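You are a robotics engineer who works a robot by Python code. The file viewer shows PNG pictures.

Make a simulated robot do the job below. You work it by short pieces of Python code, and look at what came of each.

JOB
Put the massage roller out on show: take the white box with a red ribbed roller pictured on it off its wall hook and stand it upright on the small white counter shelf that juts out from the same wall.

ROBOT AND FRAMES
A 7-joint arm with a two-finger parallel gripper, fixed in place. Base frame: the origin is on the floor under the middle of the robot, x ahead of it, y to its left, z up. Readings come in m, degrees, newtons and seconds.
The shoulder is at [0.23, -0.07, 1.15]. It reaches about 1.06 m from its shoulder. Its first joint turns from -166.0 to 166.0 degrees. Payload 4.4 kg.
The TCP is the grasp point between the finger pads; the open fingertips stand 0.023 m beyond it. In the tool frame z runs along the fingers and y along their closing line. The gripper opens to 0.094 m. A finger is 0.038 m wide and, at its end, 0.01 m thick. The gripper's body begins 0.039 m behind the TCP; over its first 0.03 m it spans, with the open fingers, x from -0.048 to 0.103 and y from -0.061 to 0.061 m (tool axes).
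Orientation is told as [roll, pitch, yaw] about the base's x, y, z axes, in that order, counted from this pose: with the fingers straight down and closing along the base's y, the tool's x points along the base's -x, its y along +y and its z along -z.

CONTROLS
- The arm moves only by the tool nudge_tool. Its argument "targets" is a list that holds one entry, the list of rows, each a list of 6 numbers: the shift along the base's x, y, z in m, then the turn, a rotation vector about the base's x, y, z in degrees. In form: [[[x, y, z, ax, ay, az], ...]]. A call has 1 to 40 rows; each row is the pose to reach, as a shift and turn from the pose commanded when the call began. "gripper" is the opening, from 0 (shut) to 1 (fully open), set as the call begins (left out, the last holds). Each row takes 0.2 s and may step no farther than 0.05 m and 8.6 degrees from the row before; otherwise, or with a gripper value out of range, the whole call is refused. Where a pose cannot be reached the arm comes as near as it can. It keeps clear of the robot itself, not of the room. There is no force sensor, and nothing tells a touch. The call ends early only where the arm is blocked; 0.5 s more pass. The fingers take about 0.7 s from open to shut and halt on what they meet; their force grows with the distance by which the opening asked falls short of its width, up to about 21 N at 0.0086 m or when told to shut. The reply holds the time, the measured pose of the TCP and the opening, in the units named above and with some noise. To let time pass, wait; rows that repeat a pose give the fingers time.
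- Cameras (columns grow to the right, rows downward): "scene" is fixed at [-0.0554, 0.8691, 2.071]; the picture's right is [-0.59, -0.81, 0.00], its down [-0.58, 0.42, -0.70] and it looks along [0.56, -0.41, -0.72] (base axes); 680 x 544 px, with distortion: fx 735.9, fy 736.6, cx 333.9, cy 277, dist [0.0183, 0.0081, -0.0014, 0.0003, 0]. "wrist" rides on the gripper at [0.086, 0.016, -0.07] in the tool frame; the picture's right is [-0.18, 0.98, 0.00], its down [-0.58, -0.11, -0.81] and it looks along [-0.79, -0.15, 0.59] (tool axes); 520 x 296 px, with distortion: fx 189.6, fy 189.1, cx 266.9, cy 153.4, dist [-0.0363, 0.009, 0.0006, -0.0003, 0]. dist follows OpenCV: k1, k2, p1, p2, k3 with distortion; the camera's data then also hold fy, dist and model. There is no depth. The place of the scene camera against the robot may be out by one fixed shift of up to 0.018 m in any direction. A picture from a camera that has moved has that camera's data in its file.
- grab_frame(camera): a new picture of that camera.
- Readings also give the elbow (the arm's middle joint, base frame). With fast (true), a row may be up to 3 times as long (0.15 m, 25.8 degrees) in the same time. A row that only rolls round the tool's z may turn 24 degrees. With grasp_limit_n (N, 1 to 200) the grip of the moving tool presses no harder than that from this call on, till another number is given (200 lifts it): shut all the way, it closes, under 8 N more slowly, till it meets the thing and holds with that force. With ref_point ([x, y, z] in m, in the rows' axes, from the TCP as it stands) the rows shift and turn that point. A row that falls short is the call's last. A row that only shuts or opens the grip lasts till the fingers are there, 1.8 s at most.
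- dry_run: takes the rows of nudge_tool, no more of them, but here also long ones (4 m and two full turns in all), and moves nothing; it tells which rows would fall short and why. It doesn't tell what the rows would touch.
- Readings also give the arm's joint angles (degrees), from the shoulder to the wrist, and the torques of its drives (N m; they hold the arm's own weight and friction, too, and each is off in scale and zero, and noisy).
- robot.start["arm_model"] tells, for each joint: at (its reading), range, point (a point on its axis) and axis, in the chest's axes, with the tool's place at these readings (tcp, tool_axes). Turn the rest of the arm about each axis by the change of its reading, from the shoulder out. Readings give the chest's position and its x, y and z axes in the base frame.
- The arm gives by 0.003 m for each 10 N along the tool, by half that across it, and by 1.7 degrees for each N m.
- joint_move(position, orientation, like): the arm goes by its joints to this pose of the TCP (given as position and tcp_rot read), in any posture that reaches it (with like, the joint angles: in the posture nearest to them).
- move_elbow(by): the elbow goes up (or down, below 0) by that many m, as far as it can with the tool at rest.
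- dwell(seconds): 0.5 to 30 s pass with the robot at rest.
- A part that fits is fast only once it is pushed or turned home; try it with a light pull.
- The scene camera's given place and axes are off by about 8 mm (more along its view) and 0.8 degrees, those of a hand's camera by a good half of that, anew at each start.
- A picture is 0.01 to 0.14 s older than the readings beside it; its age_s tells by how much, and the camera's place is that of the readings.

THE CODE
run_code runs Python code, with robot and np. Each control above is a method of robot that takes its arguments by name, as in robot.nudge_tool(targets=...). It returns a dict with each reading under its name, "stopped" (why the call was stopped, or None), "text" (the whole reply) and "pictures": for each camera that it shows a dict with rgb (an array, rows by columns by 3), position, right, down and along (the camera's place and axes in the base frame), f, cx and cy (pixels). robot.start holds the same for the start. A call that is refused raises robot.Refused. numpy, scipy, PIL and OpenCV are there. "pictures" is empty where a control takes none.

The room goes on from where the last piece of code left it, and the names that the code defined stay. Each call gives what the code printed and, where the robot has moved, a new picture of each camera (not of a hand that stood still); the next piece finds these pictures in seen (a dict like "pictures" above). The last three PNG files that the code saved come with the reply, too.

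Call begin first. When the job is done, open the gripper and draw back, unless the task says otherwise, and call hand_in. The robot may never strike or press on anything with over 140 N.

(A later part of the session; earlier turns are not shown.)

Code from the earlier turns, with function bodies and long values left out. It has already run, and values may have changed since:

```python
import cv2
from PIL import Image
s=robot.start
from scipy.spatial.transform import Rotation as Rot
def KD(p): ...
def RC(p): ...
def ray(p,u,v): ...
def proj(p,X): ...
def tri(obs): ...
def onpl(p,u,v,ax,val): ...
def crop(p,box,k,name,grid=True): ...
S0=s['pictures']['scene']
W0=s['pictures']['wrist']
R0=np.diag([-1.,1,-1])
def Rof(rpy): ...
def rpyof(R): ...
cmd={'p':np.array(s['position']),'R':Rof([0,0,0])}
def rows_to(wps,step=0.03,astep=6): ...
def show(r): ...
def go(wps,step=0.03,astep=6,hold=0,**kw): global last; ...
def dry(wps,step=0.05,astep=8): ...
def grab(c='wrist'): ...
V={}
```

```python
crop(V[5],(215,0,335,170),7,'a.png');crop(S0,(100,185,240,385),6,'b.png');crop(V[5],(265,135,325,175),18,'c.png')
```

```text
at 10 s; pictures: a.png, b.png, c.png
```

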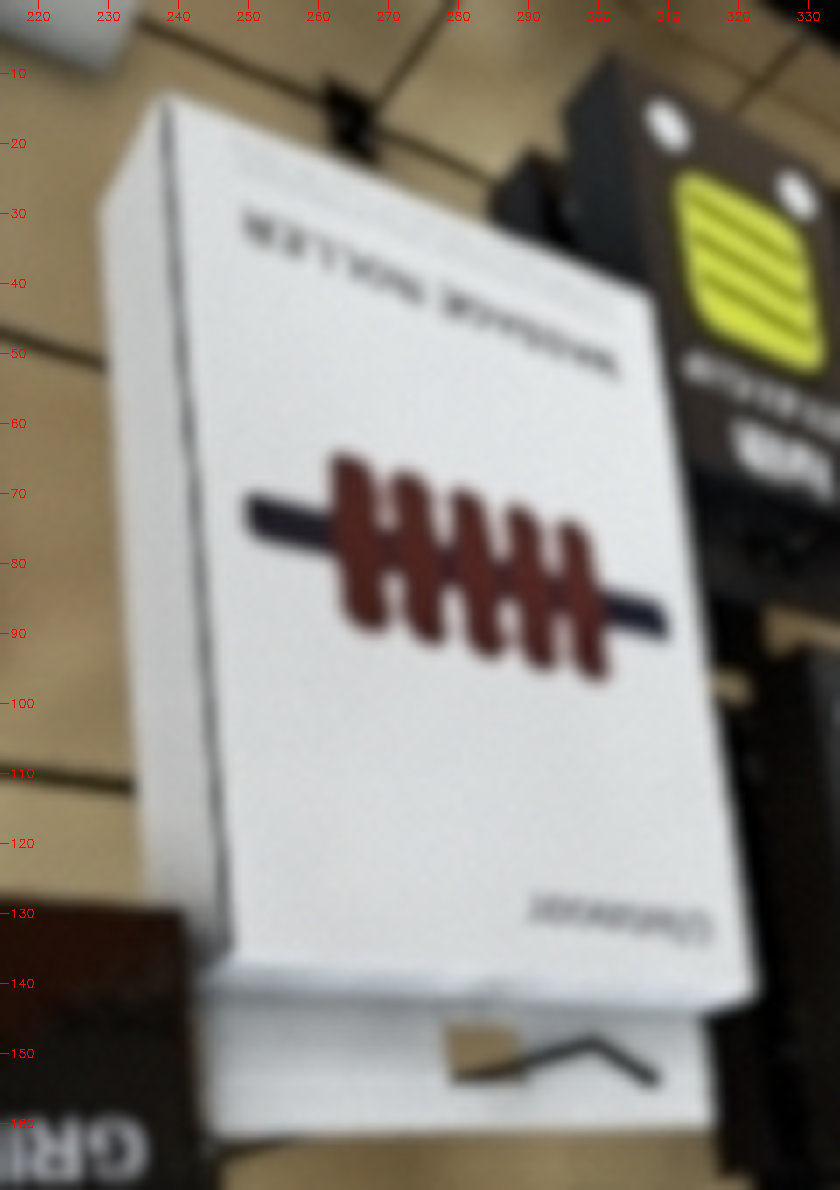

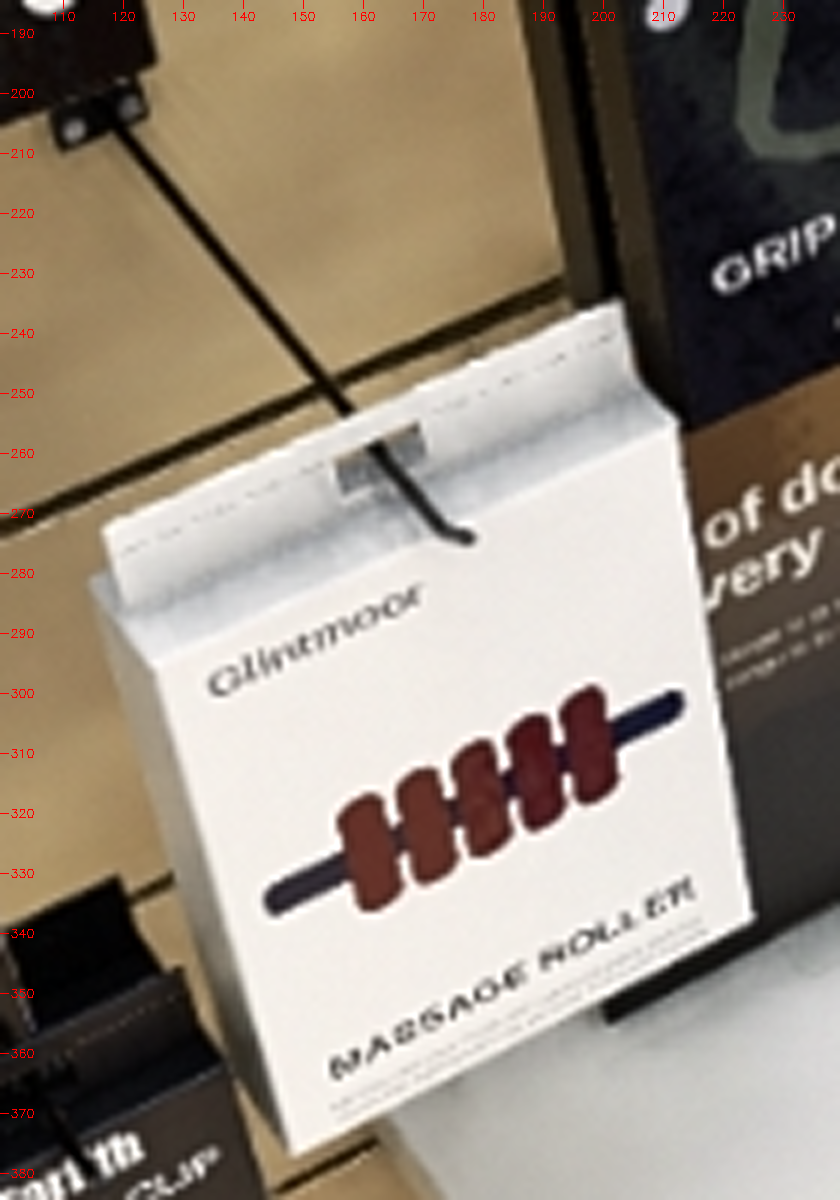

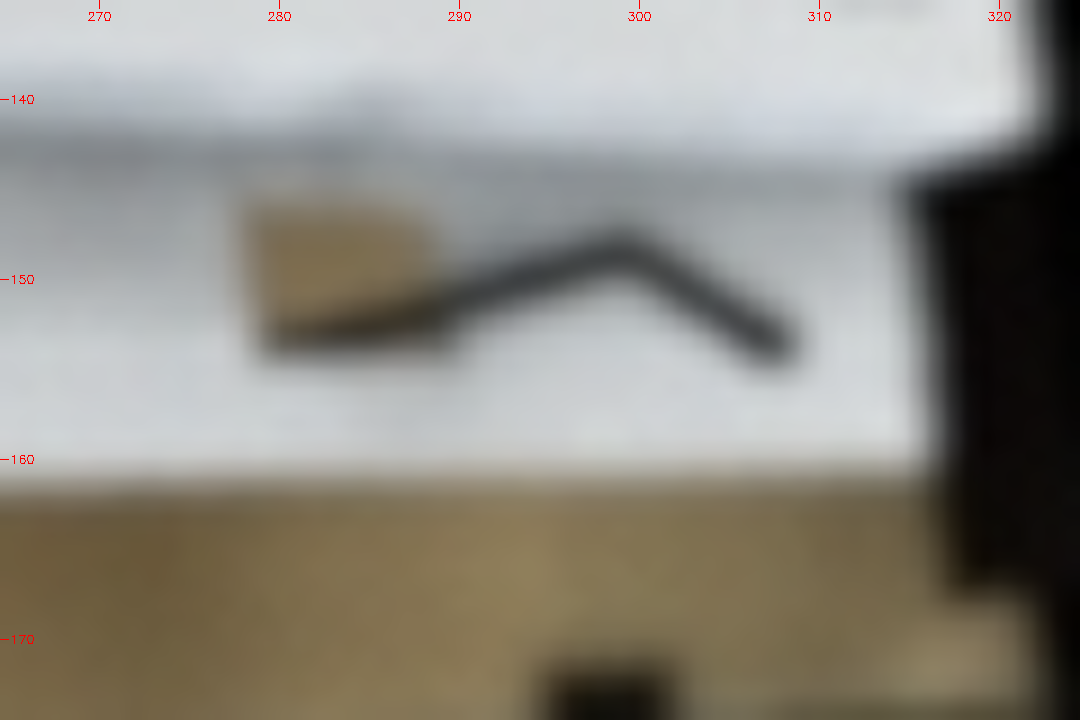

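```python
from scipy.optimize import least_squares
V[0]=W0;V['s']=S0
O={
'BR':{3:(236.1,58.6),4:(280.2,55.5),5:(238.4,12.5),'s':(225.5,337.3),2:(252,115)},
'BL':{3:(313.6,43.6),4:(348.1,59.2),5:(307.6,41.6),'s':(148.2,377.2),2:(317,106.3),1:(416.3,84.8)},
'BRb':{4:(275.4,68.1),5:(228.6,28.8)},
'TR':{3:(239.8,157.6),4:(291.5,155),5:(247.8,136),'s':(212.8,255.2)},
'TL':{3:(332.2,146.5),5:(322.8,141),'s':(125.7,295.8),1:(476,160.5)},
'tabR':{3:(244.9,178.9),4:(292.2,175.5),5:(244.8,161.8),'s':(202.8,234)},
'tabL':{3:(332.1,169.9),5:(316.8,160.5),'s':(116.7,272.2),1:(479.5,184.5)},
'axR':{3:(244.2,104.2),4:(291.2,101.5),5:(249.5,72.8),'s':(213.5,301),2:(255.5,148.7)},
'axL':{3:(315.1,92.8),5:(309.9,88.6),'s':(143.5,335.3),2:(319,141.8),1:(434.5,118.5)},
'rib':{3:(278.1,98.8),4:(322.8,102.5),5:(282.9,81.5),'s':(179.7,317.5),2:(286.8,145.5)},
'bend':{4:(339.5,160.9),5:(299.2,148.5),'s':(173.8,273.3)},
'tip':{4:(346.9,165.8),5:(307.5,153.5),'s':(177.7,274.2)},
'slotTR':{3:(279.4,168.8),4:(323.2,166.6),5:(278.7,154.3),'s':(169.3,254.7)},
'slotBR':{3:(278.6,159.5),4:(322.5,159.5),5:(277.9,145.7),'s':(170.5,260.5)},
'slotTL':{3:(293.5,167.5),'s':(155,261.2),5:(290,154)},
'postBL':{0:(418,58),1:(322,95.5),2:(263.5,108),3:(248.5,39.2),4:(257.5,36),'s':(200.8,355)},
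'postTL':{0:(475,116.5),1:(341,162),4:(265,124.5),5:(206.5,99.5)},
'postTR':{1:(206,175.5),3:(127,144.5),4:(97.5,126),'s':(354.3,175)},
'moon':{1:(240,154.5),4:(146.7,101.3),'s':(314,218.7)},
'hpL':{0:(357.5,32),1:(252.7,76.5),2:(189,92.5),3:(151.7,23),'s':(324.7,338)},
'hpR':{0:(322.7,29),1:(219.5,75),2:(157,91),3:(109.5,22.5),'s':(370.5,324.5)},
'shFL':{1:(353.5,36),2:(278,52),'s':(213,438.5)},
'shFR':{1:(193,66),2:(132.5,84),'s':(408.5,324.3),0:(293.5,20)},
'shBL':{0:(440.5,61),1:(343.5,98.5),3:(275,39),4:(281.5,44.5)},
'insBR':{4:(213.5,151.3),5:(135.5,121.5),'s':(278.3,227.5),1:(299,175)},
'insBL':{4:(287,149),5:(240.5,129.5),'s':(213,256.5)},
}
def adj(p,w,scene):
    q=dict(p);R=RC(p)
    q['position']=np.array(p['position'])+R@w[:3]
    R2=R@Rot.from_rotvec(w[3:]).as_matrix()
    q['right'],q['down'],q['along']=R2.T
    return q
def bundle(O):
    names=list(O)
    X0=np.array([tri([(V[k],*uv) for k,uv in O[n].items()])[0] for n in names])
    def res(x):
        C={k:adj(V[k],x[:6] if k=='s' else x[6:12],k=='s') for k in V}
        r=[x[:3]/0.012,x[3:6]/0.012,x[6:9]/0.004,x[9:12]/0.007]
        for i,n in enumerate(names):
            for k,uv in O[n].items(): r.append((proj(C[k],x[12+3*i:15+3*i])[0]-uv)/0.6)
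        return np.concatenate(r)
    sol=least_squares(res,np.r_[np.zeros(12),X0.ravel()],loss='soft_l1',x_scale=0.01)
    x=sol.x;print('scene',x[:3].round(4),np.degrees(x[3:6]).round(2),'wrist',x[6:9].round(4),np.degrees(x[9:12]).round(2))
    C={k:adj(V[k],x[:6] if k=='s' else x[6:12],k=='s') for k in V}
    P={}
    for i,n in enumerate(names):
        P[n]=x[12+3*i:15+3*i]
        print(n,P[n].round(4),{k:float(np.linalg.norm(proj(C[k],P[n])[0]-uv).round(1)) for k,uv in O[n].items()})
    return x[:6],x[6:12],P,C
ws,ww,P,C=bundle(O)
```

```text
scene [ 0.0149  0.0133 -0.0103] [ 0.44  0.48 -0.4 ] wrist [ 0.0016 -0.0007  0.0052] [ 0.23 -0.7   0.12]
BR [0.632  0.5484 1.1579] {3: 0.3, 4: 0.3, 5: 0.8, 's': 0.1, 2: 0.7}
BL [0.6341 0.684  1.155 ] {3: 0.3, 4: 1.0, 5: 0.4, 's': 0.4, 2: 0.4, 1: 1.1}
BRb [0.6686 0.5477 1.1551] {4: 0.4, 5: 0.3}
TR [0.6331 0.5492 1.3394] {3: 0.2, 4: 1.0, 5: 0.7, 's': 0.2}
TL [0.6326 0.6843 1.3392] {3: 0.7, 5: 0.2, 's': 0.4, 1: 0.6}
tabR [0.6501 0.5514 1.3692] {3: 0.5, 4: 0.3, 5: 0.5, 's': 0.3}
tabL [0.6502 0.6825 1.3688] {3: 0.0, 5: 0.5, 's': 0.3, 1: 0.2}
axR [0.6332 0.5591 1.2496] {3: 0.3, 4: 0.8, 5: 0.4, 's': 0.2, 2: 0.2}
axL [0.6348 0.6739 1.2487] {3: 0.3, 5: 0.4, 's': 0.5, 2: 0.2, 1: 0.7}
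rib [0.634  0.6157 1.2492] {3: 0.3, 4: 0.6, 5: 0.2, 's': 0.3, 2: 0.8}
bend [0.6171 0.6168 1.356 ] {4: 0.6, 5: 0.3, 's': 0.2}
tip [0.6027 0.6171 1.366 ] {4: 0.3, 5: 0.2, 's': 0.1}
slotTR [0.6505 0.606  1.3584] {3: 0.5, 4: 0.7, 5: 0.5, 's': 0.2}
slotBR [0.6506 0.6062 1.3454] {3: 0.6, 4: 0.0, 5: 0.5, 's': 1.1}
slotTL [0.6504 0.6277 1.3585] {3: 0.6, 's': 0.1, 5: 0.6}
postBL [0.7798 0.5378 0.9565] {0: 0.4, 1: 0.6, 2: 0.2, 3: 0.6, 4: 0.3, 's': 0.7}
postTL [0.7785 0.539  1.2263] {0: 0.9, 1: 0.5, 4: 0.3, 5: 0.8}
postTR [0.7778 0.1801 1.2272] {1: 0.3, 3: 0.1, 4: 0.4, 's': 0.4}
moon [0.7748 0.2738 1.1699] {1: 0.4, 4: 0.2, 's': 0.1}
hpL [0.6594 0.3316 0.9768] {0: 0.4, 1: 0.0, 2: 0.3, 3: 0.2, 's': 0.3}
hpR [0.6349 0.2383 0.9765] {0: 0.3, 1: 0.4, 2: 0.4, 3: 0.8, 's': 0.3}
shFL [0.6045 0.6124 0.9557] {1: 1.5, 2: 0.8, 's': 0.4}
shFR [0.6052 0.1643 0.9559] {1: 0.5, 2: 1.3, 's': 0.1, 0: 0.1}
shBL [0.8003 0.6103 0.9585] {0: 0.2, 1: 1.6, 3: 0.7, 4: 0.2}
insBR [0.639  0.4338 1.3298] {4: 0.6, 5: 0.1, 's': 0.6, 1: 1.5}
insBL [0.6422 0.5449 1.3281] {4: 0.2, 5: 0.1, 's': 0.2}
at 10 s; pictures: none, as the robot has not moved
```

```python
def W(p): return adj(p,ww,False)
def S(p): return adj(p,ws,True)
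def t(o): return tri([(C[k],*uv) for k,uv in o.items()])
print('shoe light BL',t({0:(336,121.5),'s':(398,178),3:(67,168)}))
print('shoe light BR',t({0:(282.5,128),'s':(438,160),3:(33,172)}))
print('sport BL',t({0:(295,31),'s':(402.5,313.5),1:(196,76),3:(82.5,26.5),2:(136,92)}))
print('sport TL',t({'s':(409,212),3:(61.5,117),0:(307,90)}))
print('runbelt BL/BR', [onpl(C['s'],*uv,0,x) for uv in[(322,117),(411,80)] for x in (0.6,0.64)])
print('heel BR', [onpl(C['s'],*uv,0,x) for uv in[(125.5,195),(61,221)] for x in (0.6,0.64,0.68)])
print('clip dots',t({'s':(141,410),3:(321.5,12.3),4:(350,35.2),5:(309.7,17.3)}),t({'s':(108,427.5),3:(352.5,6),4:(372.5,37.8),5:(328,27.3)}))
print('band dot',t({'s':(90.3,353.6),5:(337.5,102)}),t({'s':(52.5,372),3:(405,86),4:(411,110)}))
Rg=Rof([0,-90,90]);print(Rg.round(2))
dry([((0.48,0.48,1.27),Rg),((0.651,0.50,1.26),Rg),((0.651,0.57,1.26),Rg),((0.55,0.57,1.27),Rg),((0.55,0.48,1.12),Rg),((0.67,0.48,1.08),Rg)])
```

```text
shoe light BL (array([0.6376, 0.2006, 1.3191]), [[-0.1, -0.4], [-0.7, -0.5], [-0.7, -0.1]])
shoe light BR (array([0.637 , 0.1137, 1.3185]), [[-0.3, -0.4], [-1.2, -0.5], [-1.2, -0.1]])
sport BL (array([0.628 , 0.1648, 0.9699]), [[-0.2, 0.2], [-1.0, -0.8], [0.1, -0.1], [-1.0, -0.6], [-0.1, -0.3]])
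sport TL (array([0.6401, 0.1633, 1.2156]), [[-0.7, 3.8], [2.7, 4.6], [-2.0, -2.0]])
runbelt BL/BR [array([0.6   , 0.3805, 1.5235]), array([0.64  , 0.3518, 1.4913]), array([0.6   , 0.2264, 1.5255]), array([0.64  , 0.1885, 1.4935])]
heel BR [array([0.6   , 0.6611, 1.5241]), array([0.64  , 0.6489, 1.492 ]), array([0.68  , 0.6368, 1.4598]), array([0.6   , 0.7388, 1.5236]), array([0.64  , 0.7312, 1.4914]), array([0.68  , 0.7236, 1.4592])]
clip dots (array([0.6399, 0.7076, 1.0843]), [[-0.6, -0.8], [-0.3, 0.1], [0.4, -0.2], [0.1, -0.7]]) (array([0.6414, 0.7627, 1.0828]), [[-0.3, -1.0], [0.1, -0.1], [0.3, -0.4], [0.1, -0.5]])
band dot (array([0.6403, 0.7506, 1.2565]), [[0.0, -0.2], [0.1, -0.2]]) (array([0.642 , 0.8049, 1.255 ]), [[-0.1, -0.4], [-0.4, -0.2], [0.4, -0.1]])
[[ 0. -1.  0.]
 [-0.  0.  1.]
 [-1.  0. -0.]]
every row is in reach
at 10 s; pictures: scene, wrist
```

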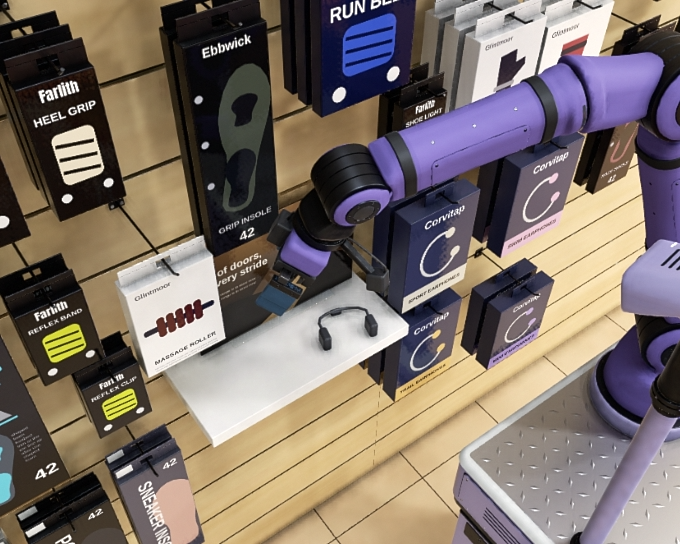

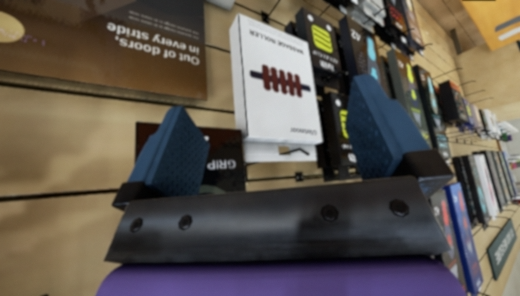

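```python
r=go([((0.47,0.52,1.33),Rof([0,-50,60])),((0.47,0.54,1.27),Rg)],hold=1)
V[6]=grab();V['s6']=grab('scene')
crop(V['s6'],(230,230,470,440),5,'a.png')
```

```text
{'stopped': None, 'time_s': 13.5, 'position': [0.4689, 0.5388, 1.2704], 'tcp_rot': [148.8, -89.8, -58.8], 'opening': 0.0938, 'joint angles': [-87.8, 23.8, -31.8, 121.1, -34.8, -64.0, 31.4], 'joint torques': [-0.74, -23.59, -2.56, -9.27, 0.52, -0.96, -0.01], 'elbow': [0.2607, 0.1501, 1.5628]}
  err [-0.0011 -0.0012  0.0004] [0.17 0.1  0.  ]
at 14 s; pictures: scene, wrist, a.png
```

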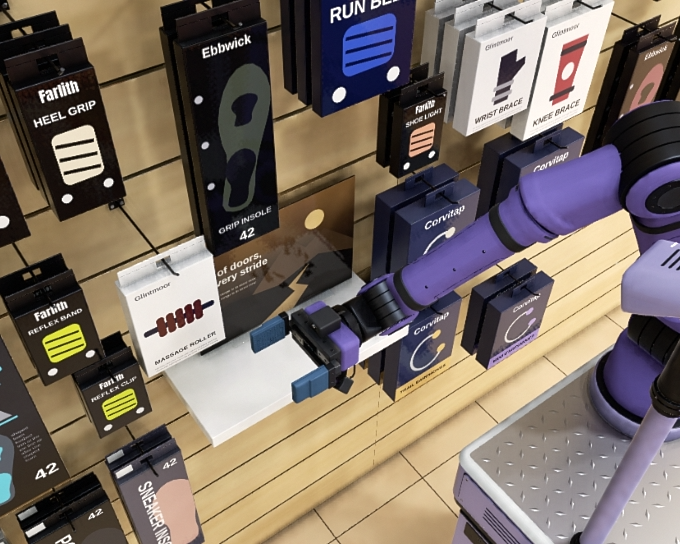

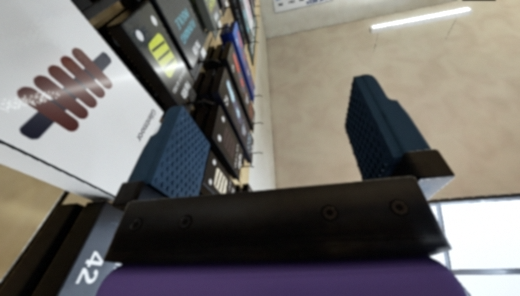

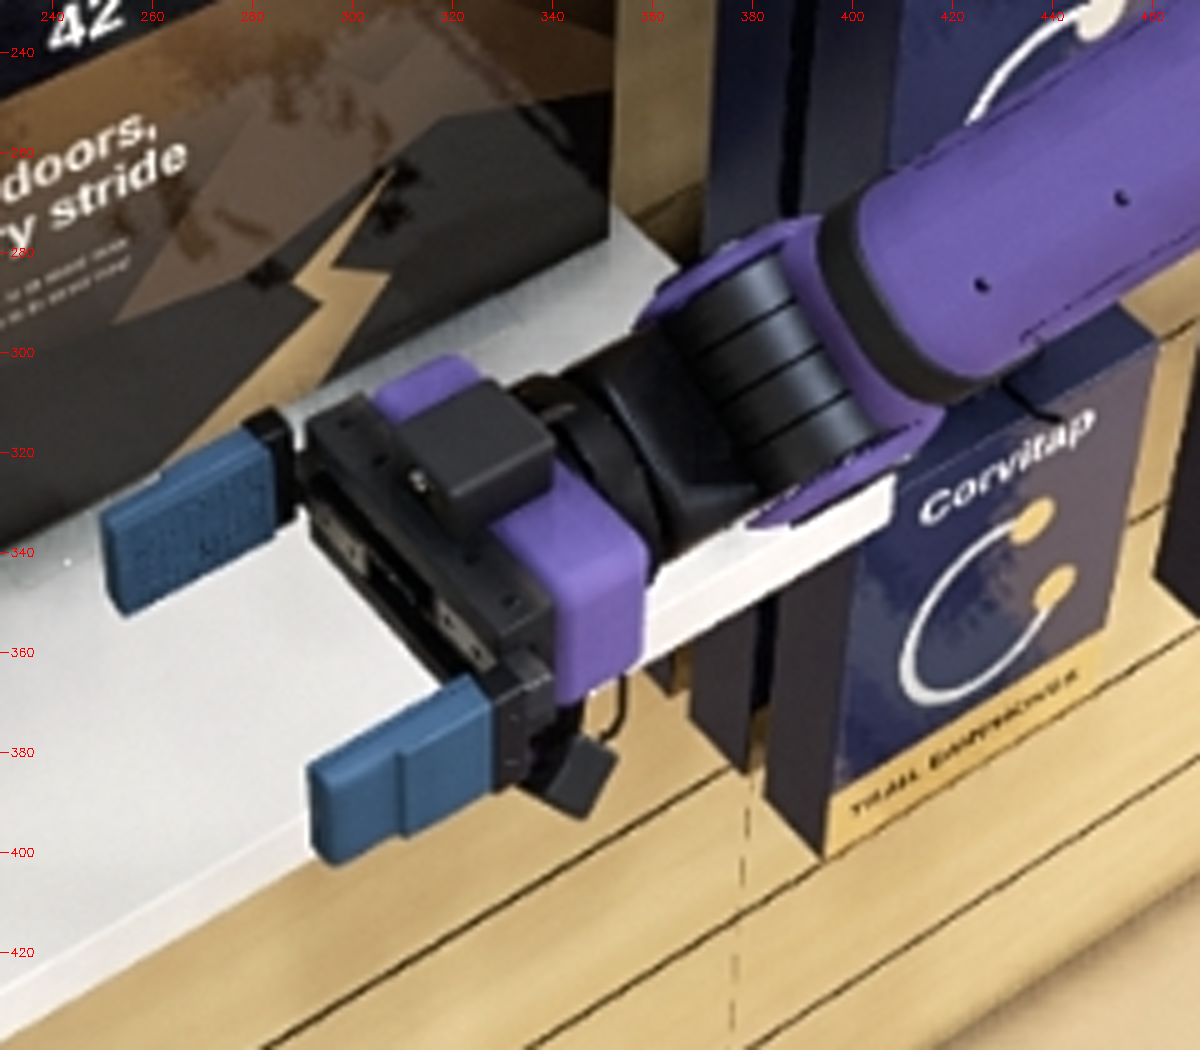

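```python
def overlay(p,segs,box,k,name):
    x0,y0,x1,y1=box
    im=cv2.resize(np.ascontiguousarray(p['rgb'][y0:y1,x0:x1]),None,fx=k,fy=k,interpolation=cv2.INTER_CUBIC)
    for a,b,c in segs:
        uv=(proj(p,np.array([a,b]))-[x0,y0]+.5)*k
        cv2.line(im,tuple(uv[0].astype(int).tolist()),tuple(uv[1].astype(int).tolist()),c,1,cv2.LINE_AA)
    Image.fromarray(im).save(name)
def boxsegs(lo,hi,R=np.eye(3),p=np.zeros(3),c=(0,255,0)):
    import itertools
    out=[]
    cs=list(itertools.product((0,1),repeat=3))
    f=lambda q:R@np.where(np.array(q)==1,hi,lo)+p
    for a in cs:
        for i in range(3):
            if a[i]==0:
                b=list(a);b[i]=1;out.append((f(a),f(b),c))
    return out
Rc_t=Rof(s['tcp_rot']).T@RC(W0); pc_t=np.array([0.086,0.016,-0.07])
def toolsegs(p,R):
    p=np.array(p)
    sg=boxsegs([-0.019,0.047,-0.039],[0.019,0.057,0.023],R,p)+boxsegs([-0.019,-0.057,-0.039],[0.019,-0.047,0.023],R,p)
    sg+=boxsegs([-0.048,-0.02,-0.085],[-0.03,0.02,-0.055],R,p,(255,255,0))
    sg+=boxsegs([-0.015,-0.012,-0.024],[0.015,0.012,0],R@Rc_t,p+R@pc_t,(255,0,0))
    return sg
overlay(S(V['s6']),toolsegs(last['position'],Rof(last['tcp_rot'])),(240,280,400,420),7,'a.png')
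overlay(S(S0),toolsegs(s['position'],Rof(s['tcp_rot'])),(460,30,620,170),7,'b.png')
```

```text
at 14 s; pictures: a.png, b.png
```

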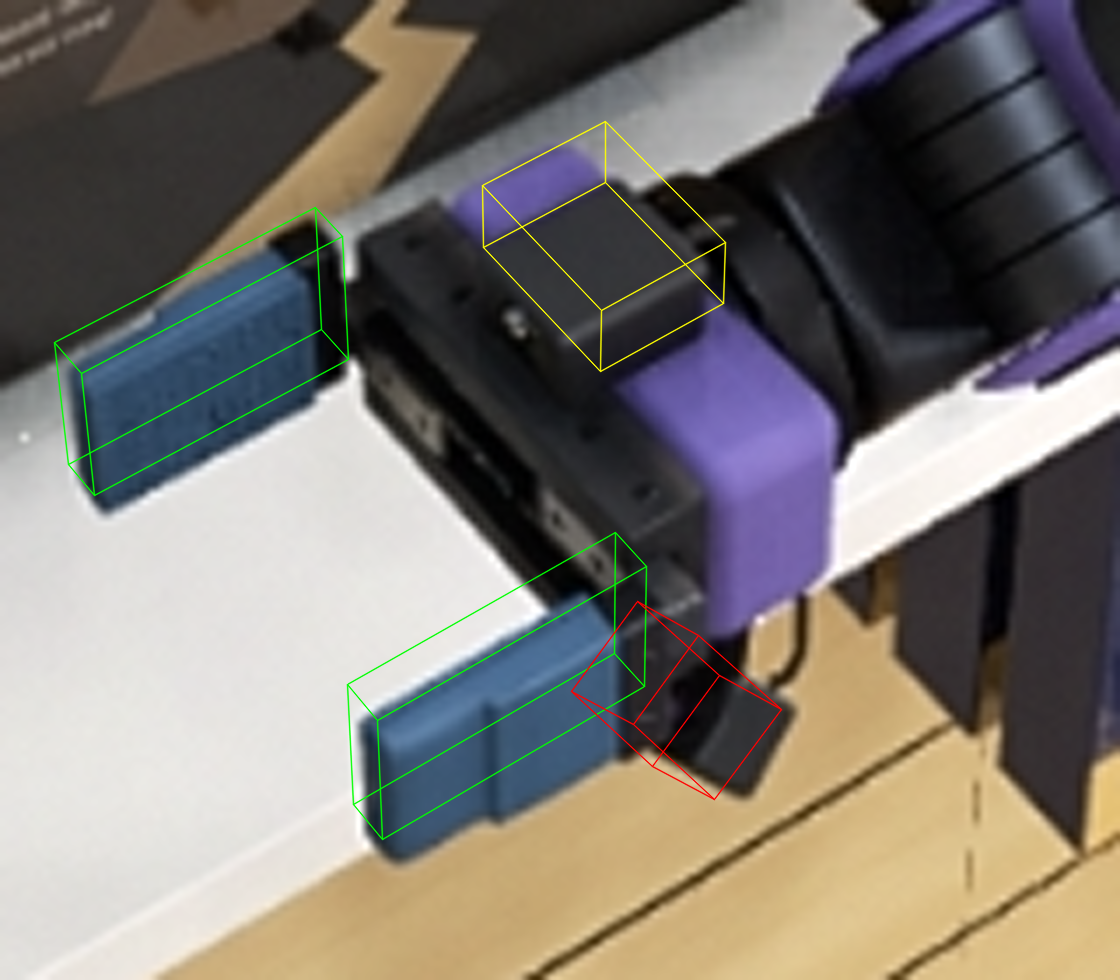

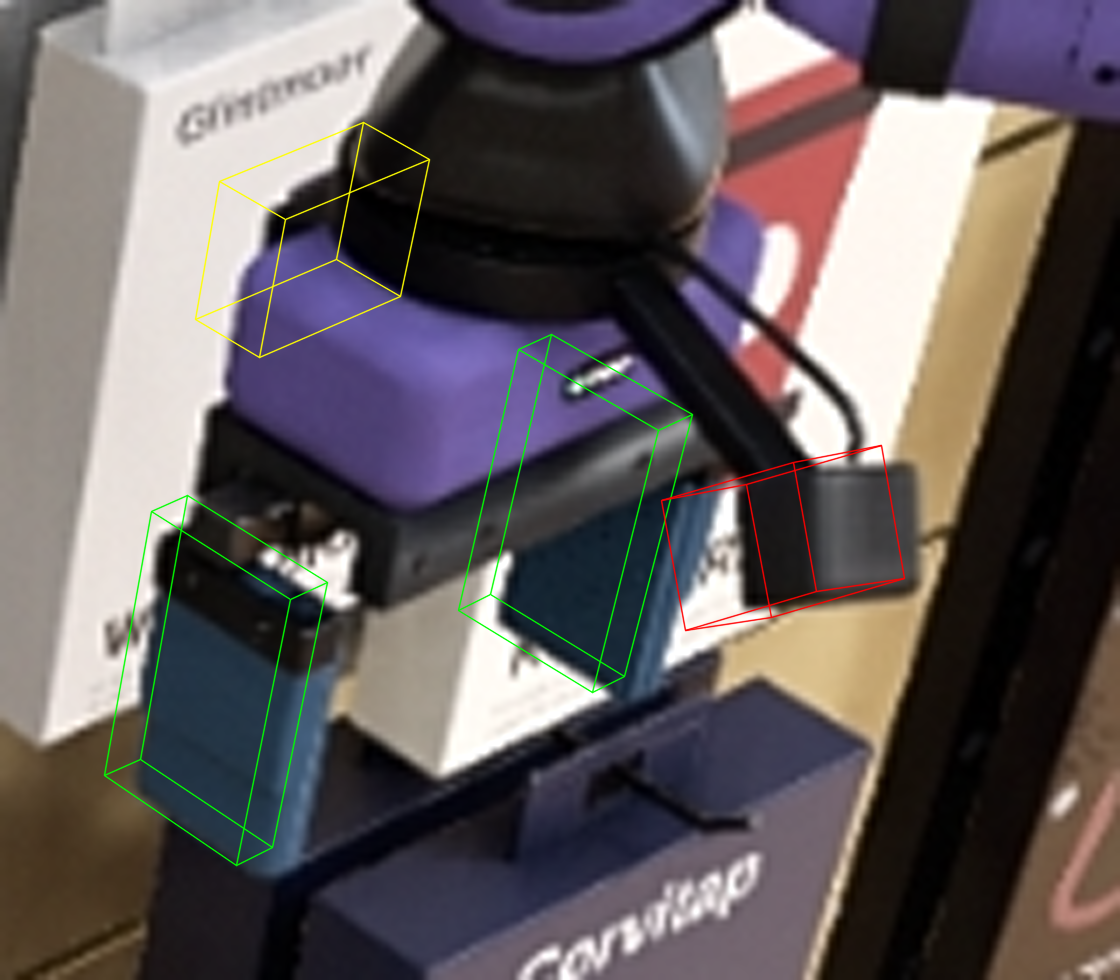

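```python
T6=(np.array(last['position']),Rof(last['tcp_rot']));T0=(np.array(s['position']),Rof(s['tcp_rot']))
overlay(W(W0),toolsegs(*T0)[:24],(100,50,460,220),4,'a.png')
overlay(W0,toolsegs(*T0)[:24],(100,50,460,220),4,'b.png')
overlay(S0,toolsegs(*T0),(460,30,620,170),7,'c.png')
```

```text
at 14 s; pictures: a.png, b.png, c.png
```

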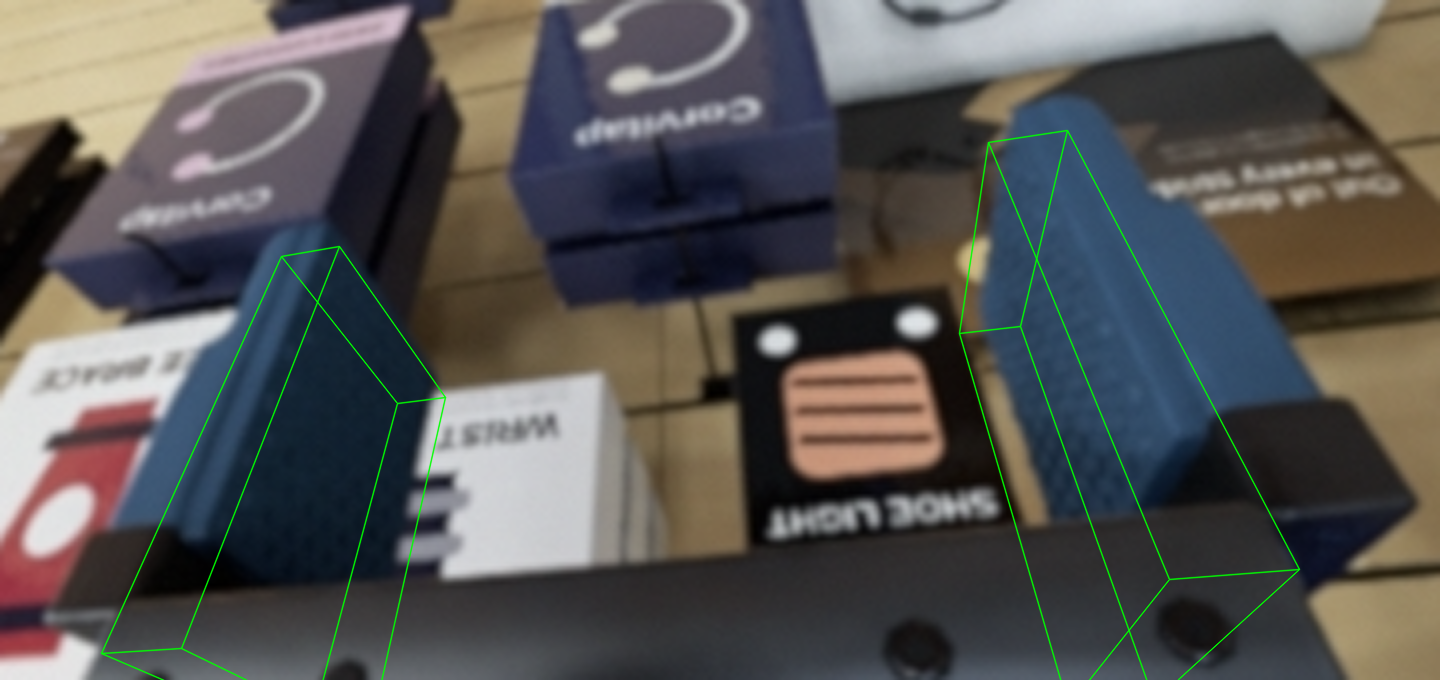

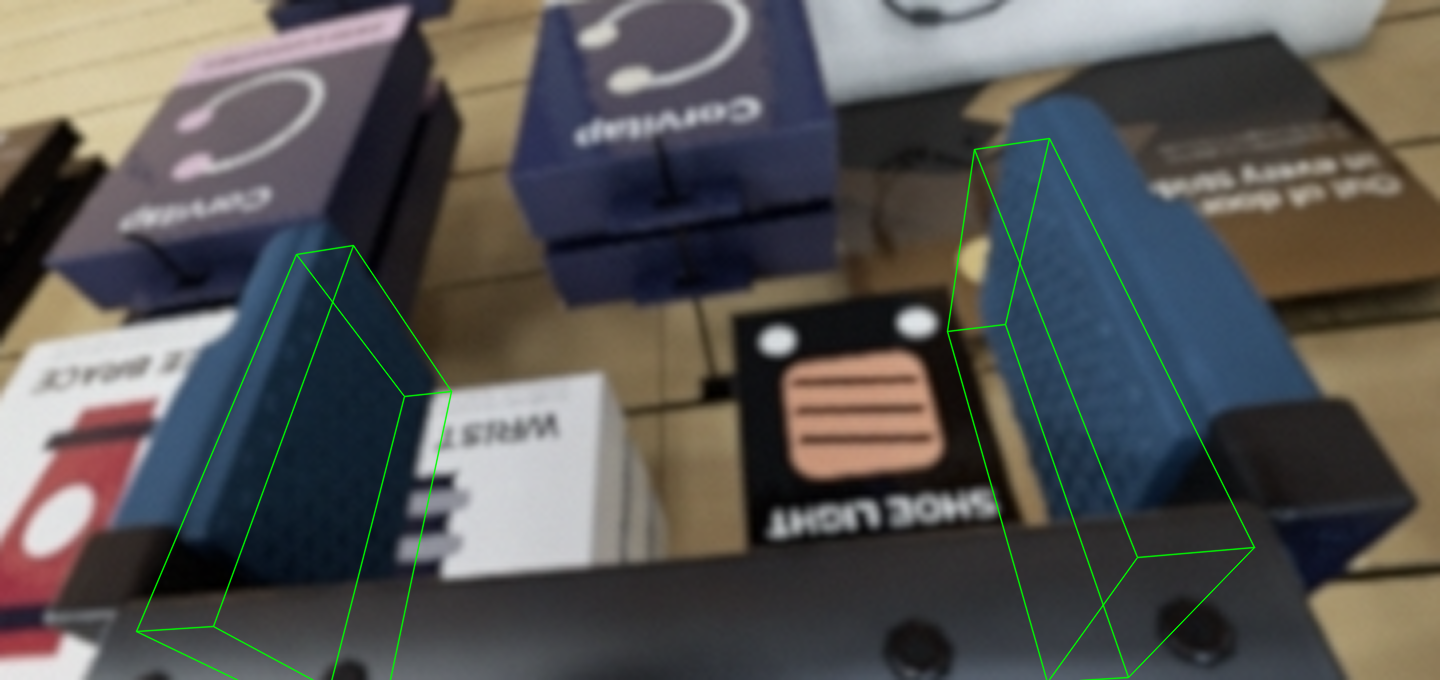

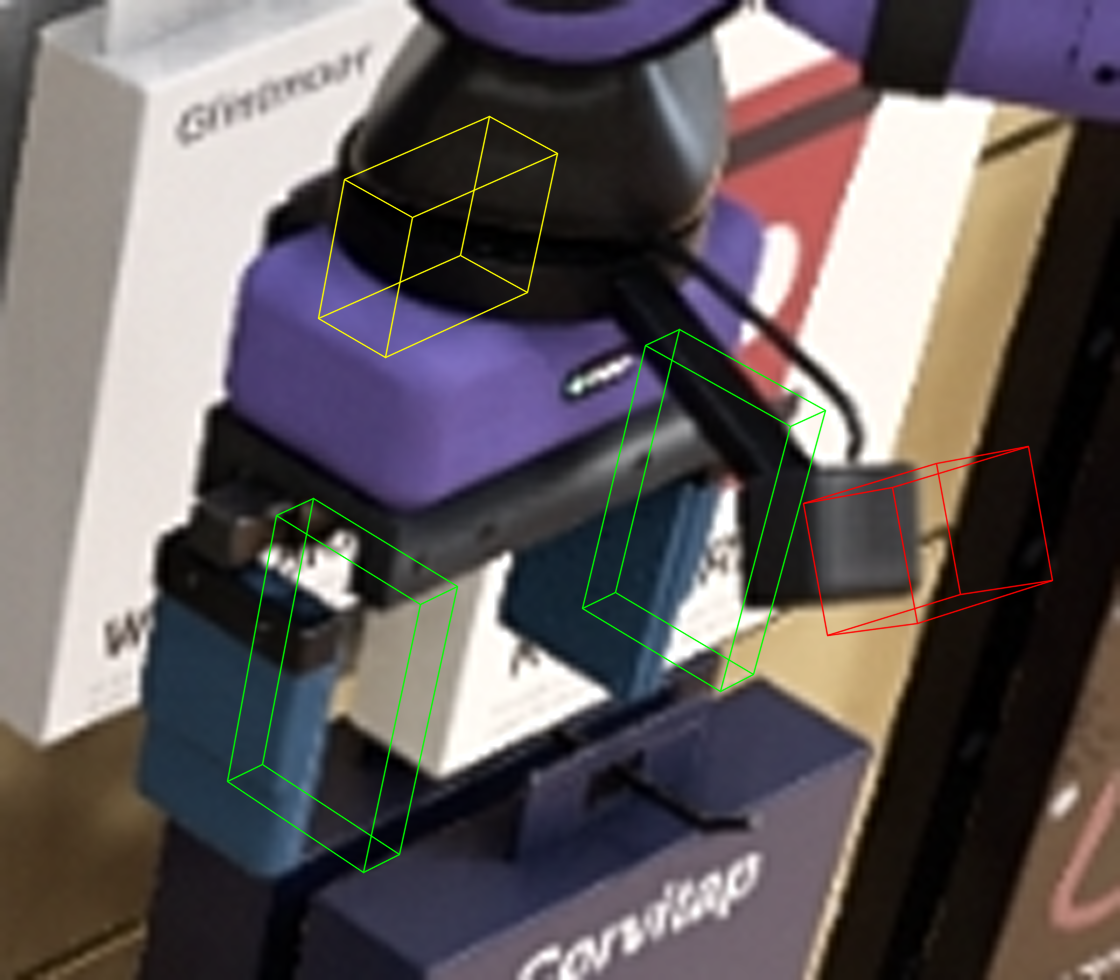

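```python
crop(V[6],(0,0,260,296),4,'a.png')
C6=W(V[6])
for n in ('axR','axL','rib','TR','TL','BL','insBL','insBR'): print(n,proj(C6,P[n]).round(1))
```

```text
axR [[ 30.9 137.9]]
axL [[109.9  56.2]]
rib [[77.9 89.2]]
TR [[124.6 200.5]]
TL [[166.1 112.5]]
BL [[ -3.9 -89.2]]
insBL [[106.2 200.7]]
insBR [[ 23.  366.8]]
at 14 s; pictures: a.png
```

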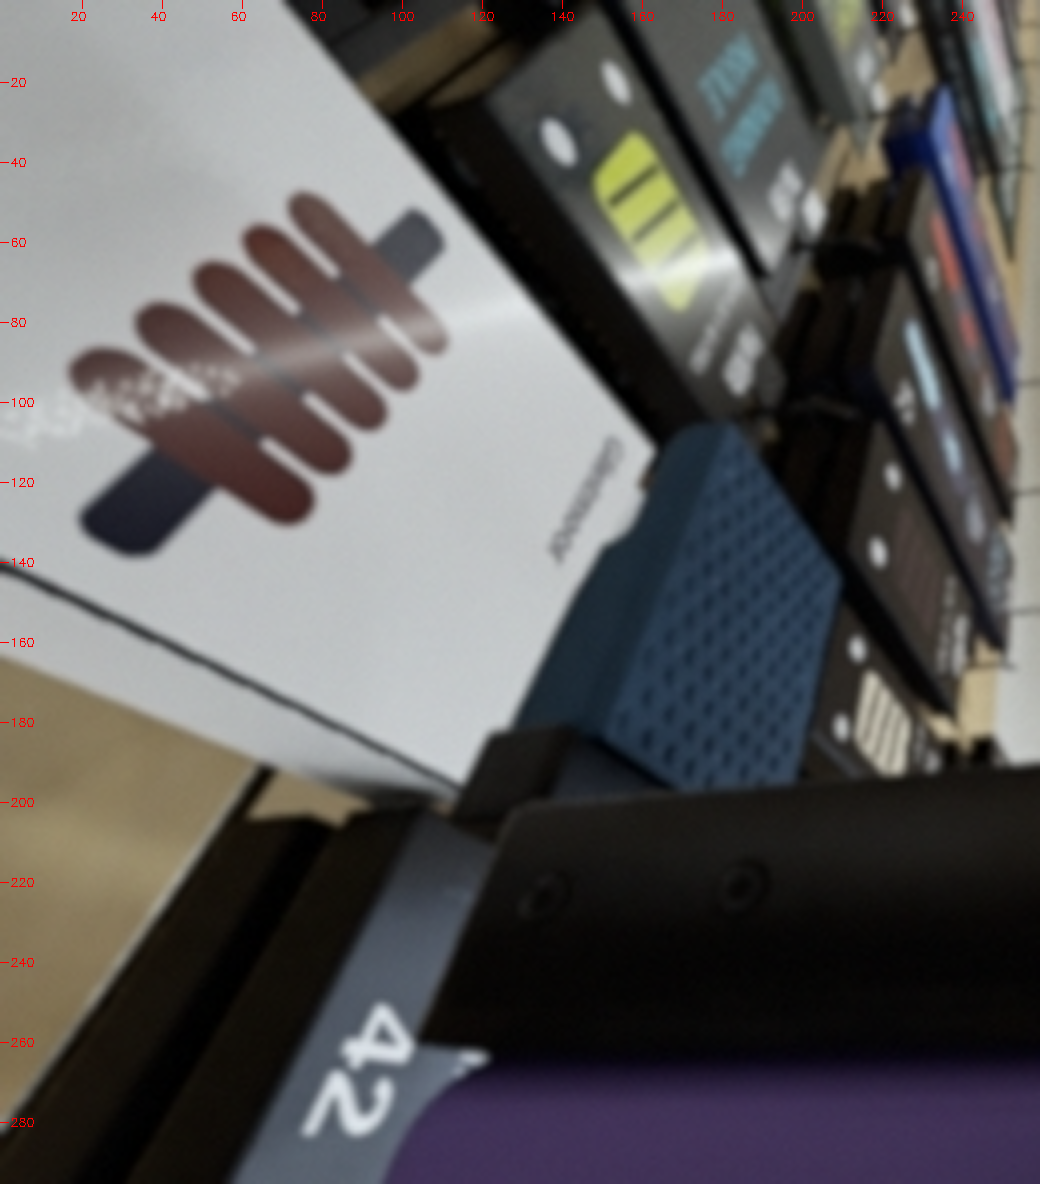

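```python
V.pop('s6',None) if 's6' in V and not (S6:=V['s6']) is None else None
O['axR'][6]=(25,135.5);O['axL'][6]=(107.5,55);O['rib'][6]=(72,87.8);O['insBL'][6]=(104,202.5)
def tp(T,x): return T[1]@np.array(x)+T[0]
FX=[(0,tp(T0,(.019,-.047,.023)),(181.5,104.5)),(0,tp(T0,(.019,-.057,.023)),(168.3,107)),(0,tp(T0,(-.019,-.047,.023)),(208.7,145)),
(0,tp(T0,(.019,.047,.023)),(353.5,75.5)),(0,tp(T0,(.019,.057,.023)),(372.5,72.5)),(0,tp(T0,(-.019,.047,.023)),(345,125)),
('s',tp(T0,(-.019,.057,.023)),(479.2,142.4)),('s',tp(T0,(.019,.057,.023)),(498.1,155.5)),('s',tp(T0,(.019,.047,.023)),(502.8,153.1)),
('s',tp(T0,(-.019,-.047,.023)),(530.6,118.1)),('s',tp(T0,(.019,-.047,.023)),(549.2,130.2)),
('s',tp(T6,(-.019,-.047,.023)),(252.1,335.5)),('s',tp(T6,(.019,-.047,.023)),(254.2,353.5)),('s',tp(T6,(-.019,-.057,.023)),(248.5,331.8)),
('s',tp(T6,(-.019,.047,.023)),(290.6,381.6)),('s',tp(T6,(-.019,.057,.023)),(294.9,386.9)),('s',tp(T6,(.019,.057,.023)),(295.9,403.6))]
def bundle(O,FX):
    names=list(O)
    X0=np.array([tri([(V[k],*uv) for k,uv in O[n].items()])[0] for n in names])
    def res(x):
        C={k:adj(V[k],x[:6] if k=='s' else x[6:12],k=='s') for k in V}
        r=[x[:3]/0.012,x[3:6]/0.012,x[6:9]/0.005,x[9:12]/0.007]
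        for i,n in enumerate(names):
            for k,uv in O[n].items(): r.append((proj(C[k],x[12+3*i:15+3*i])[0]-uv)/0.6)
        for k,X,uv in FX: r.append((proj(C[k],X)[0]-uv)/(1.0 if k=='s' else 1.5))
        return np.concatenate(r)
    sol=least_squares(res,np.r_[np.zeros(12),X0.ravel()],loss='soft_l1',x_scale=0.01)
    x=sol.x;print('scene',x[:3].round(4),np.degrees(x[3:6]).round(2),'wrist',x[6:9].round(4),np.degrees(x[9:12]).round(2))
    C={k:adj(V[k],x[:6] if k=='s' else x[6:12],k=='s') for k in V}
    P={}
    for i,n in enumerate(names):
        P[n]=x[12+3*i:15+3*i]
        print(n,P[n].round(4),{k:float(np.linalg.norm(proj(C[k],P[n])[0]-uv).round(1)) for k,uv in O[n].items()})
    print([(k,(proj(C[k],X)[0]-uv).round(1).tolist()) for k,X,uv in FX])
    return x[:6],x[6:12],P,C
ws,ww,P,C=bundle(O,FX)
```

```text
scene [ 0.0167  0.0031 -0.    ] [ 0.1   0.22 -0.64] wrist [-0.0011  0.0026  0.0088] [ 0.34 -0.2   0.26]
BR [0.6333 0.5493 1.1621] {3: 0.2, 4: 0.6, 5: 1.1, 's': 0.2, 2: 0.9}
BL [0.6346 0.6834 1.1598] {3: 0.3, 4: 1.1, 5: 0.3, 's': 0.4, 2: 0.4, 1: 0.5}
BRb [0.6702 0.5491 1.1589] {4: 0.7, 5: 0.4}
TR [0.635  0.5492 1.3419] {3: 0.4, 4: 1.1, 5: 1.0, 's': 0.3}
TL [0.6343 0.6829 1.3418] {3: 0.7, 5: 0.6, 's': 0.3, 1: 0.8}
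tabR [0.6519 0.5515 1.3714] {3: 0.6, 4: 0.5, 5: 0.6, 's': 0.5}
tabL [0.6522 0.6811 1.371 ] {3: 0.1, 5: 1.3, 's': 0.1, 1: 0.5}
axR [0.6358 0.5595 1.2518] {3: 0.4, 4: 0.7, 5: 1.3, 's': 0.3, 2: 0.6, 6: 0.2}
axL [0.6362 0.6731 1.2518] {3: 0.4, 5: 0.3, 's': 0.4, 2: 0.2, 1: 0.7, 6: 0.1}
rib [0.6372 0.6152 1.2513] {3: 0.4, 4: 0.1, 5: 1.6, 's': 0.5, 2: 1.0, 6: 0.6}
bend [0.6189 0.6163 1.3587] {4: 0.8, 5: 0.5, 's': 0.1}
tip [0.6046 0.6164 1.3686] {4: 0.3, 5: 0.4, 's': 0.1}
slotTR [0.652  0.6055 1.3609] {3: 0.4, 4: 0.8, 5: 0.9, 's': 0.3}
slotBR [0.6522 0.6058 1.348 ] {3: 0.8, 4: 0.1, 5: 0.9, 's': 1.1}
slotTL [0.6515 0.6272 1.3612] {3: 0.6, 's': 0.3, 5: 0.7}
postBL [0.7808 0.5402 0.9604] {0: 0.2, 1: 0.7, 2: 0.1, 3: 0.9, 4: 0.2, 's': 0.8}
postTL [0.7805 0.5402 1.2288] {0: 0.6, 1: 0.7, 4: 0.2, 5: 1.5}
postTR [0.7811 0.1843 1.2282] {1: 0.5, 3: 0.2, 4: 0.4, 's': 0.3}
moon [0.7773 0.2773 1.1716] {1: 0.3, 4: 0.0, 's': 0.2}
hpL [0.6635 0.334  0.9785] {0: 0.8, 1: 0.2, 2: 0.4, 3: 0.2, 's': 0.2}
hpR [0.6402 0.2406 0.9766] {0: 0.9, 1: 0.3, 2: 0.2, 3: 0.2, 's': 0.4}
shFL [0.606  0.6131 0.9607] {1: 1.5, 2: 1.1, 's': 0.5}
shFR [0.6107 0.1666 0.9554] {1: 0.7, 2: 1.3, 's': 0.2, 0: 0.5}
shBL [0.8011 0.6127 0.9627] {0: 0.2, 1: 1.7, 3: 0.5, 4: 0.2}
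insBR [0.6419 0.4351 1.332 ] {4: 1.2, 5: 0.7, 's': 0.7, 1: 1.5}
insBL [0.6437 0.5446 1.331 ] {4: 0.2, 5: 0.6, 's': 0.7, 6: 1.5}
[(0, [2.5, 0.2]), (0, [0.5, 0.4]), (0, [2.5, -0.2]), (0, [-1.2, 1.2]), (0, [0.3, 1.0]), (0, [-1.7, 2.8]), ('s', [-0.4, -0.4]), ('s', [-0.2, -0.4]), ('s', [0.2, -0.5]), ('s', [-0.5, -0.1]), ('s', [0.2, -0.1]), ('s', [0.1, 0.6]), ('s', [-0.2, -0.0]), ('s', [-0.1, -0.3]), ('s', [-0.3, -0.0]), ('s', [-0.3, -0.2]), ('s', [-0.6, 0.1])]
at 14 s; pictures: none, as the robot has not moved
```

```python
overlay(S(S6),toolsegs(*T6),(285,295,375,405),10,'a.png')
overlay(S(S0),toolsegs(*T0),(545,70,605,130),16,'b.png')
crop(S0,(545,70,605,130),16,'c.png')
```

```text
at 14 s; pictures: a.png, b.png, c.png
```

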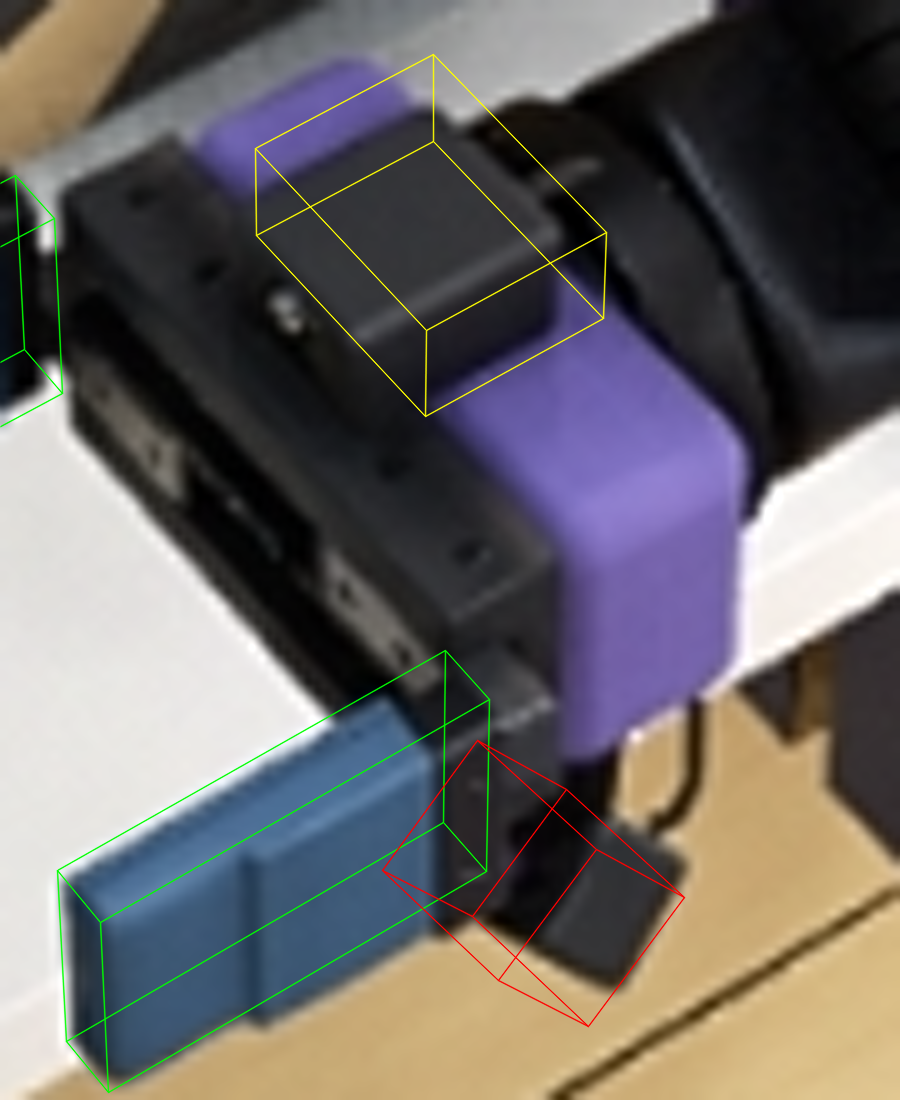

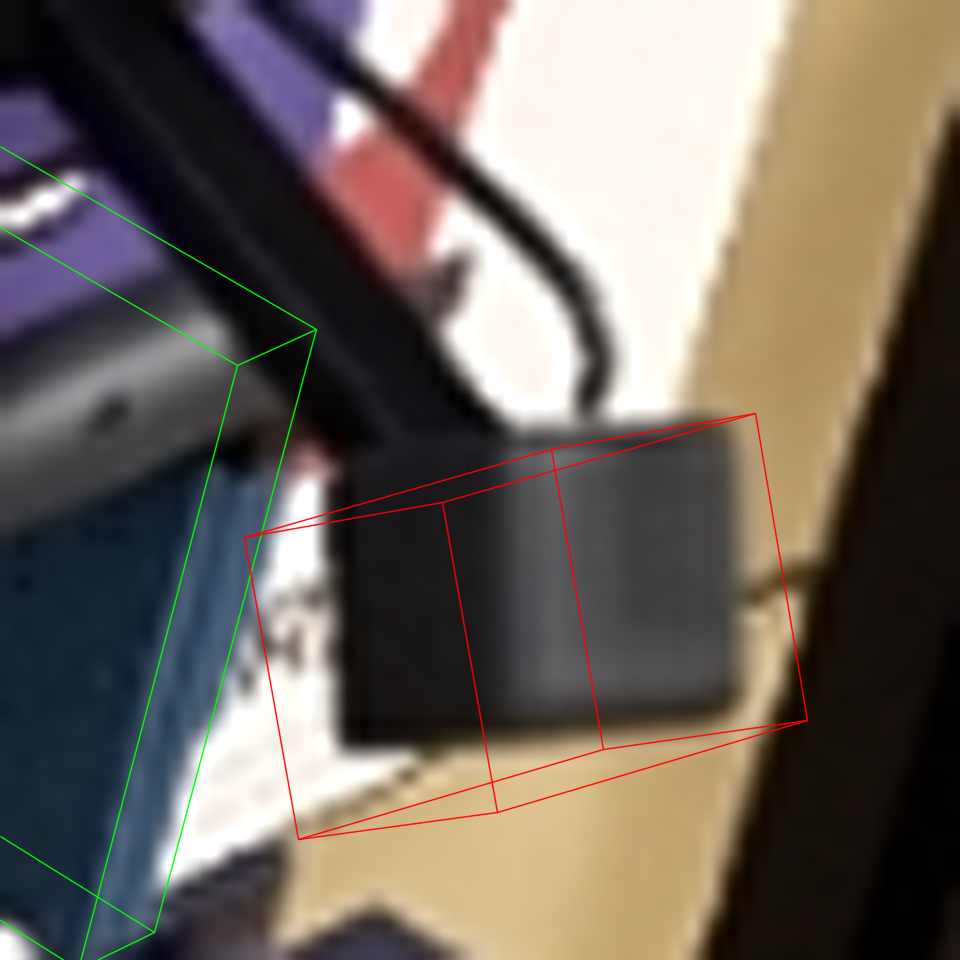

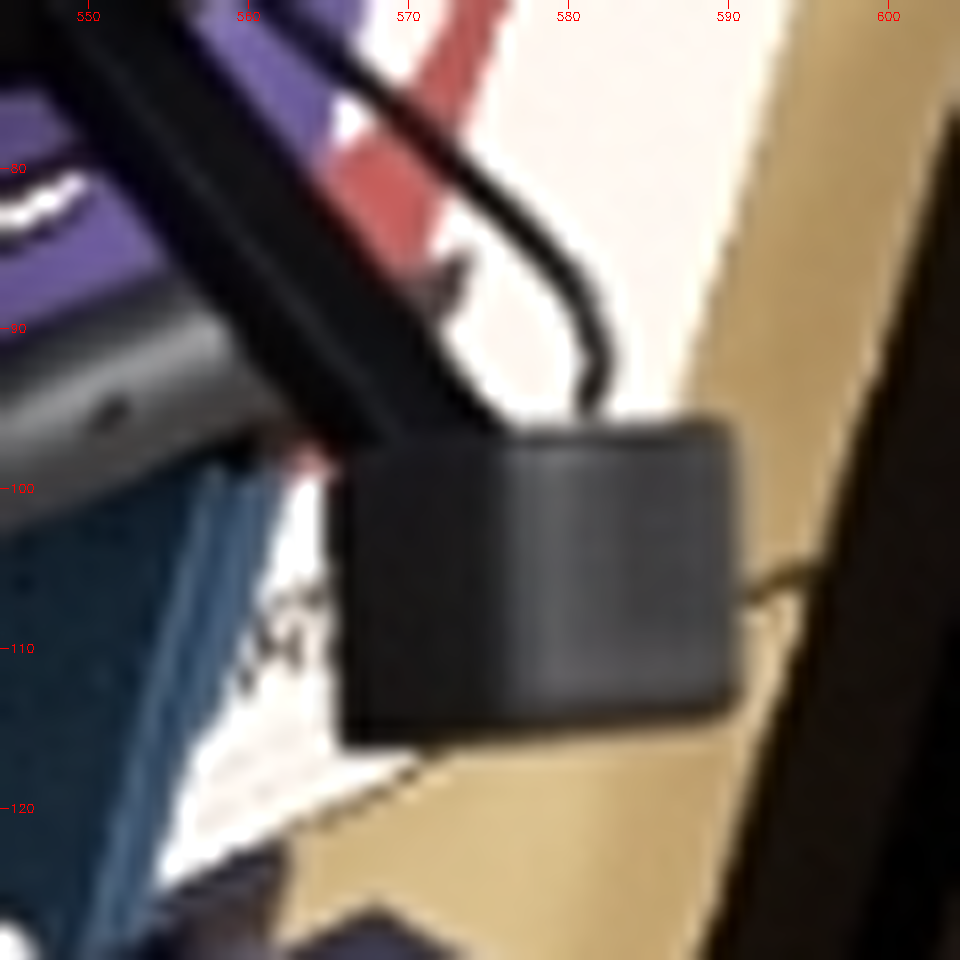

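```python
def intool(p,T):
    q=dict(p);q['position']=T[1].T@(p['position']-T[0])
    for k in('right','down','along'): q[k]=T[1].T@p[k]
    return q
a=intool(S(S0),T0);b=intool(S(S6),T6)
print(tri([(a,576.8,115.5),(b,346.3,393.8)]))
print(tri([(a,576.2,96),(b,353.3,381)]))
print(tri([(a,565.6,116.5),(b,333,386.5)]))
for uv in [(309.5,315.8),(327.3,305.2),(340.5,317.5),(320,328.5)]: print(onpl(b,*uv,0,-0.048))
for uv in [(290.8,313.5),(302,307.8),(340,349),(329.5,355)]: print(onpl(b,*uv,0,-0.025))
```

```text
(array([ 0.108 ,  0.0343, -0.0807]), [[0.0, -0.3], [-0.1, 0.3]])
(array([ 0.0958,  0.0281, -0.0986]), [[0.0, 0.4], [0.2, -0.3]])
(array([ 0.0864,  0.0243, -0.0634]), [[0.0, -0.0], [0.0, 0.0]])
[-0.048  -0.0107 -0.0477]
[-0.048  -0.0124 -0.0786]
[-0.048   0.0161 -0.0801]
[-0.048   0.016  -0.0463]
[-0.025  -0.0462 -0.0402]
[-0.025 -0.046 -0.059]
[-0.025   0.0448 -0.0587]
[-0.025   0.0449 -0.0412]
at 14 s; pictures: none, as the robot has not moved
```

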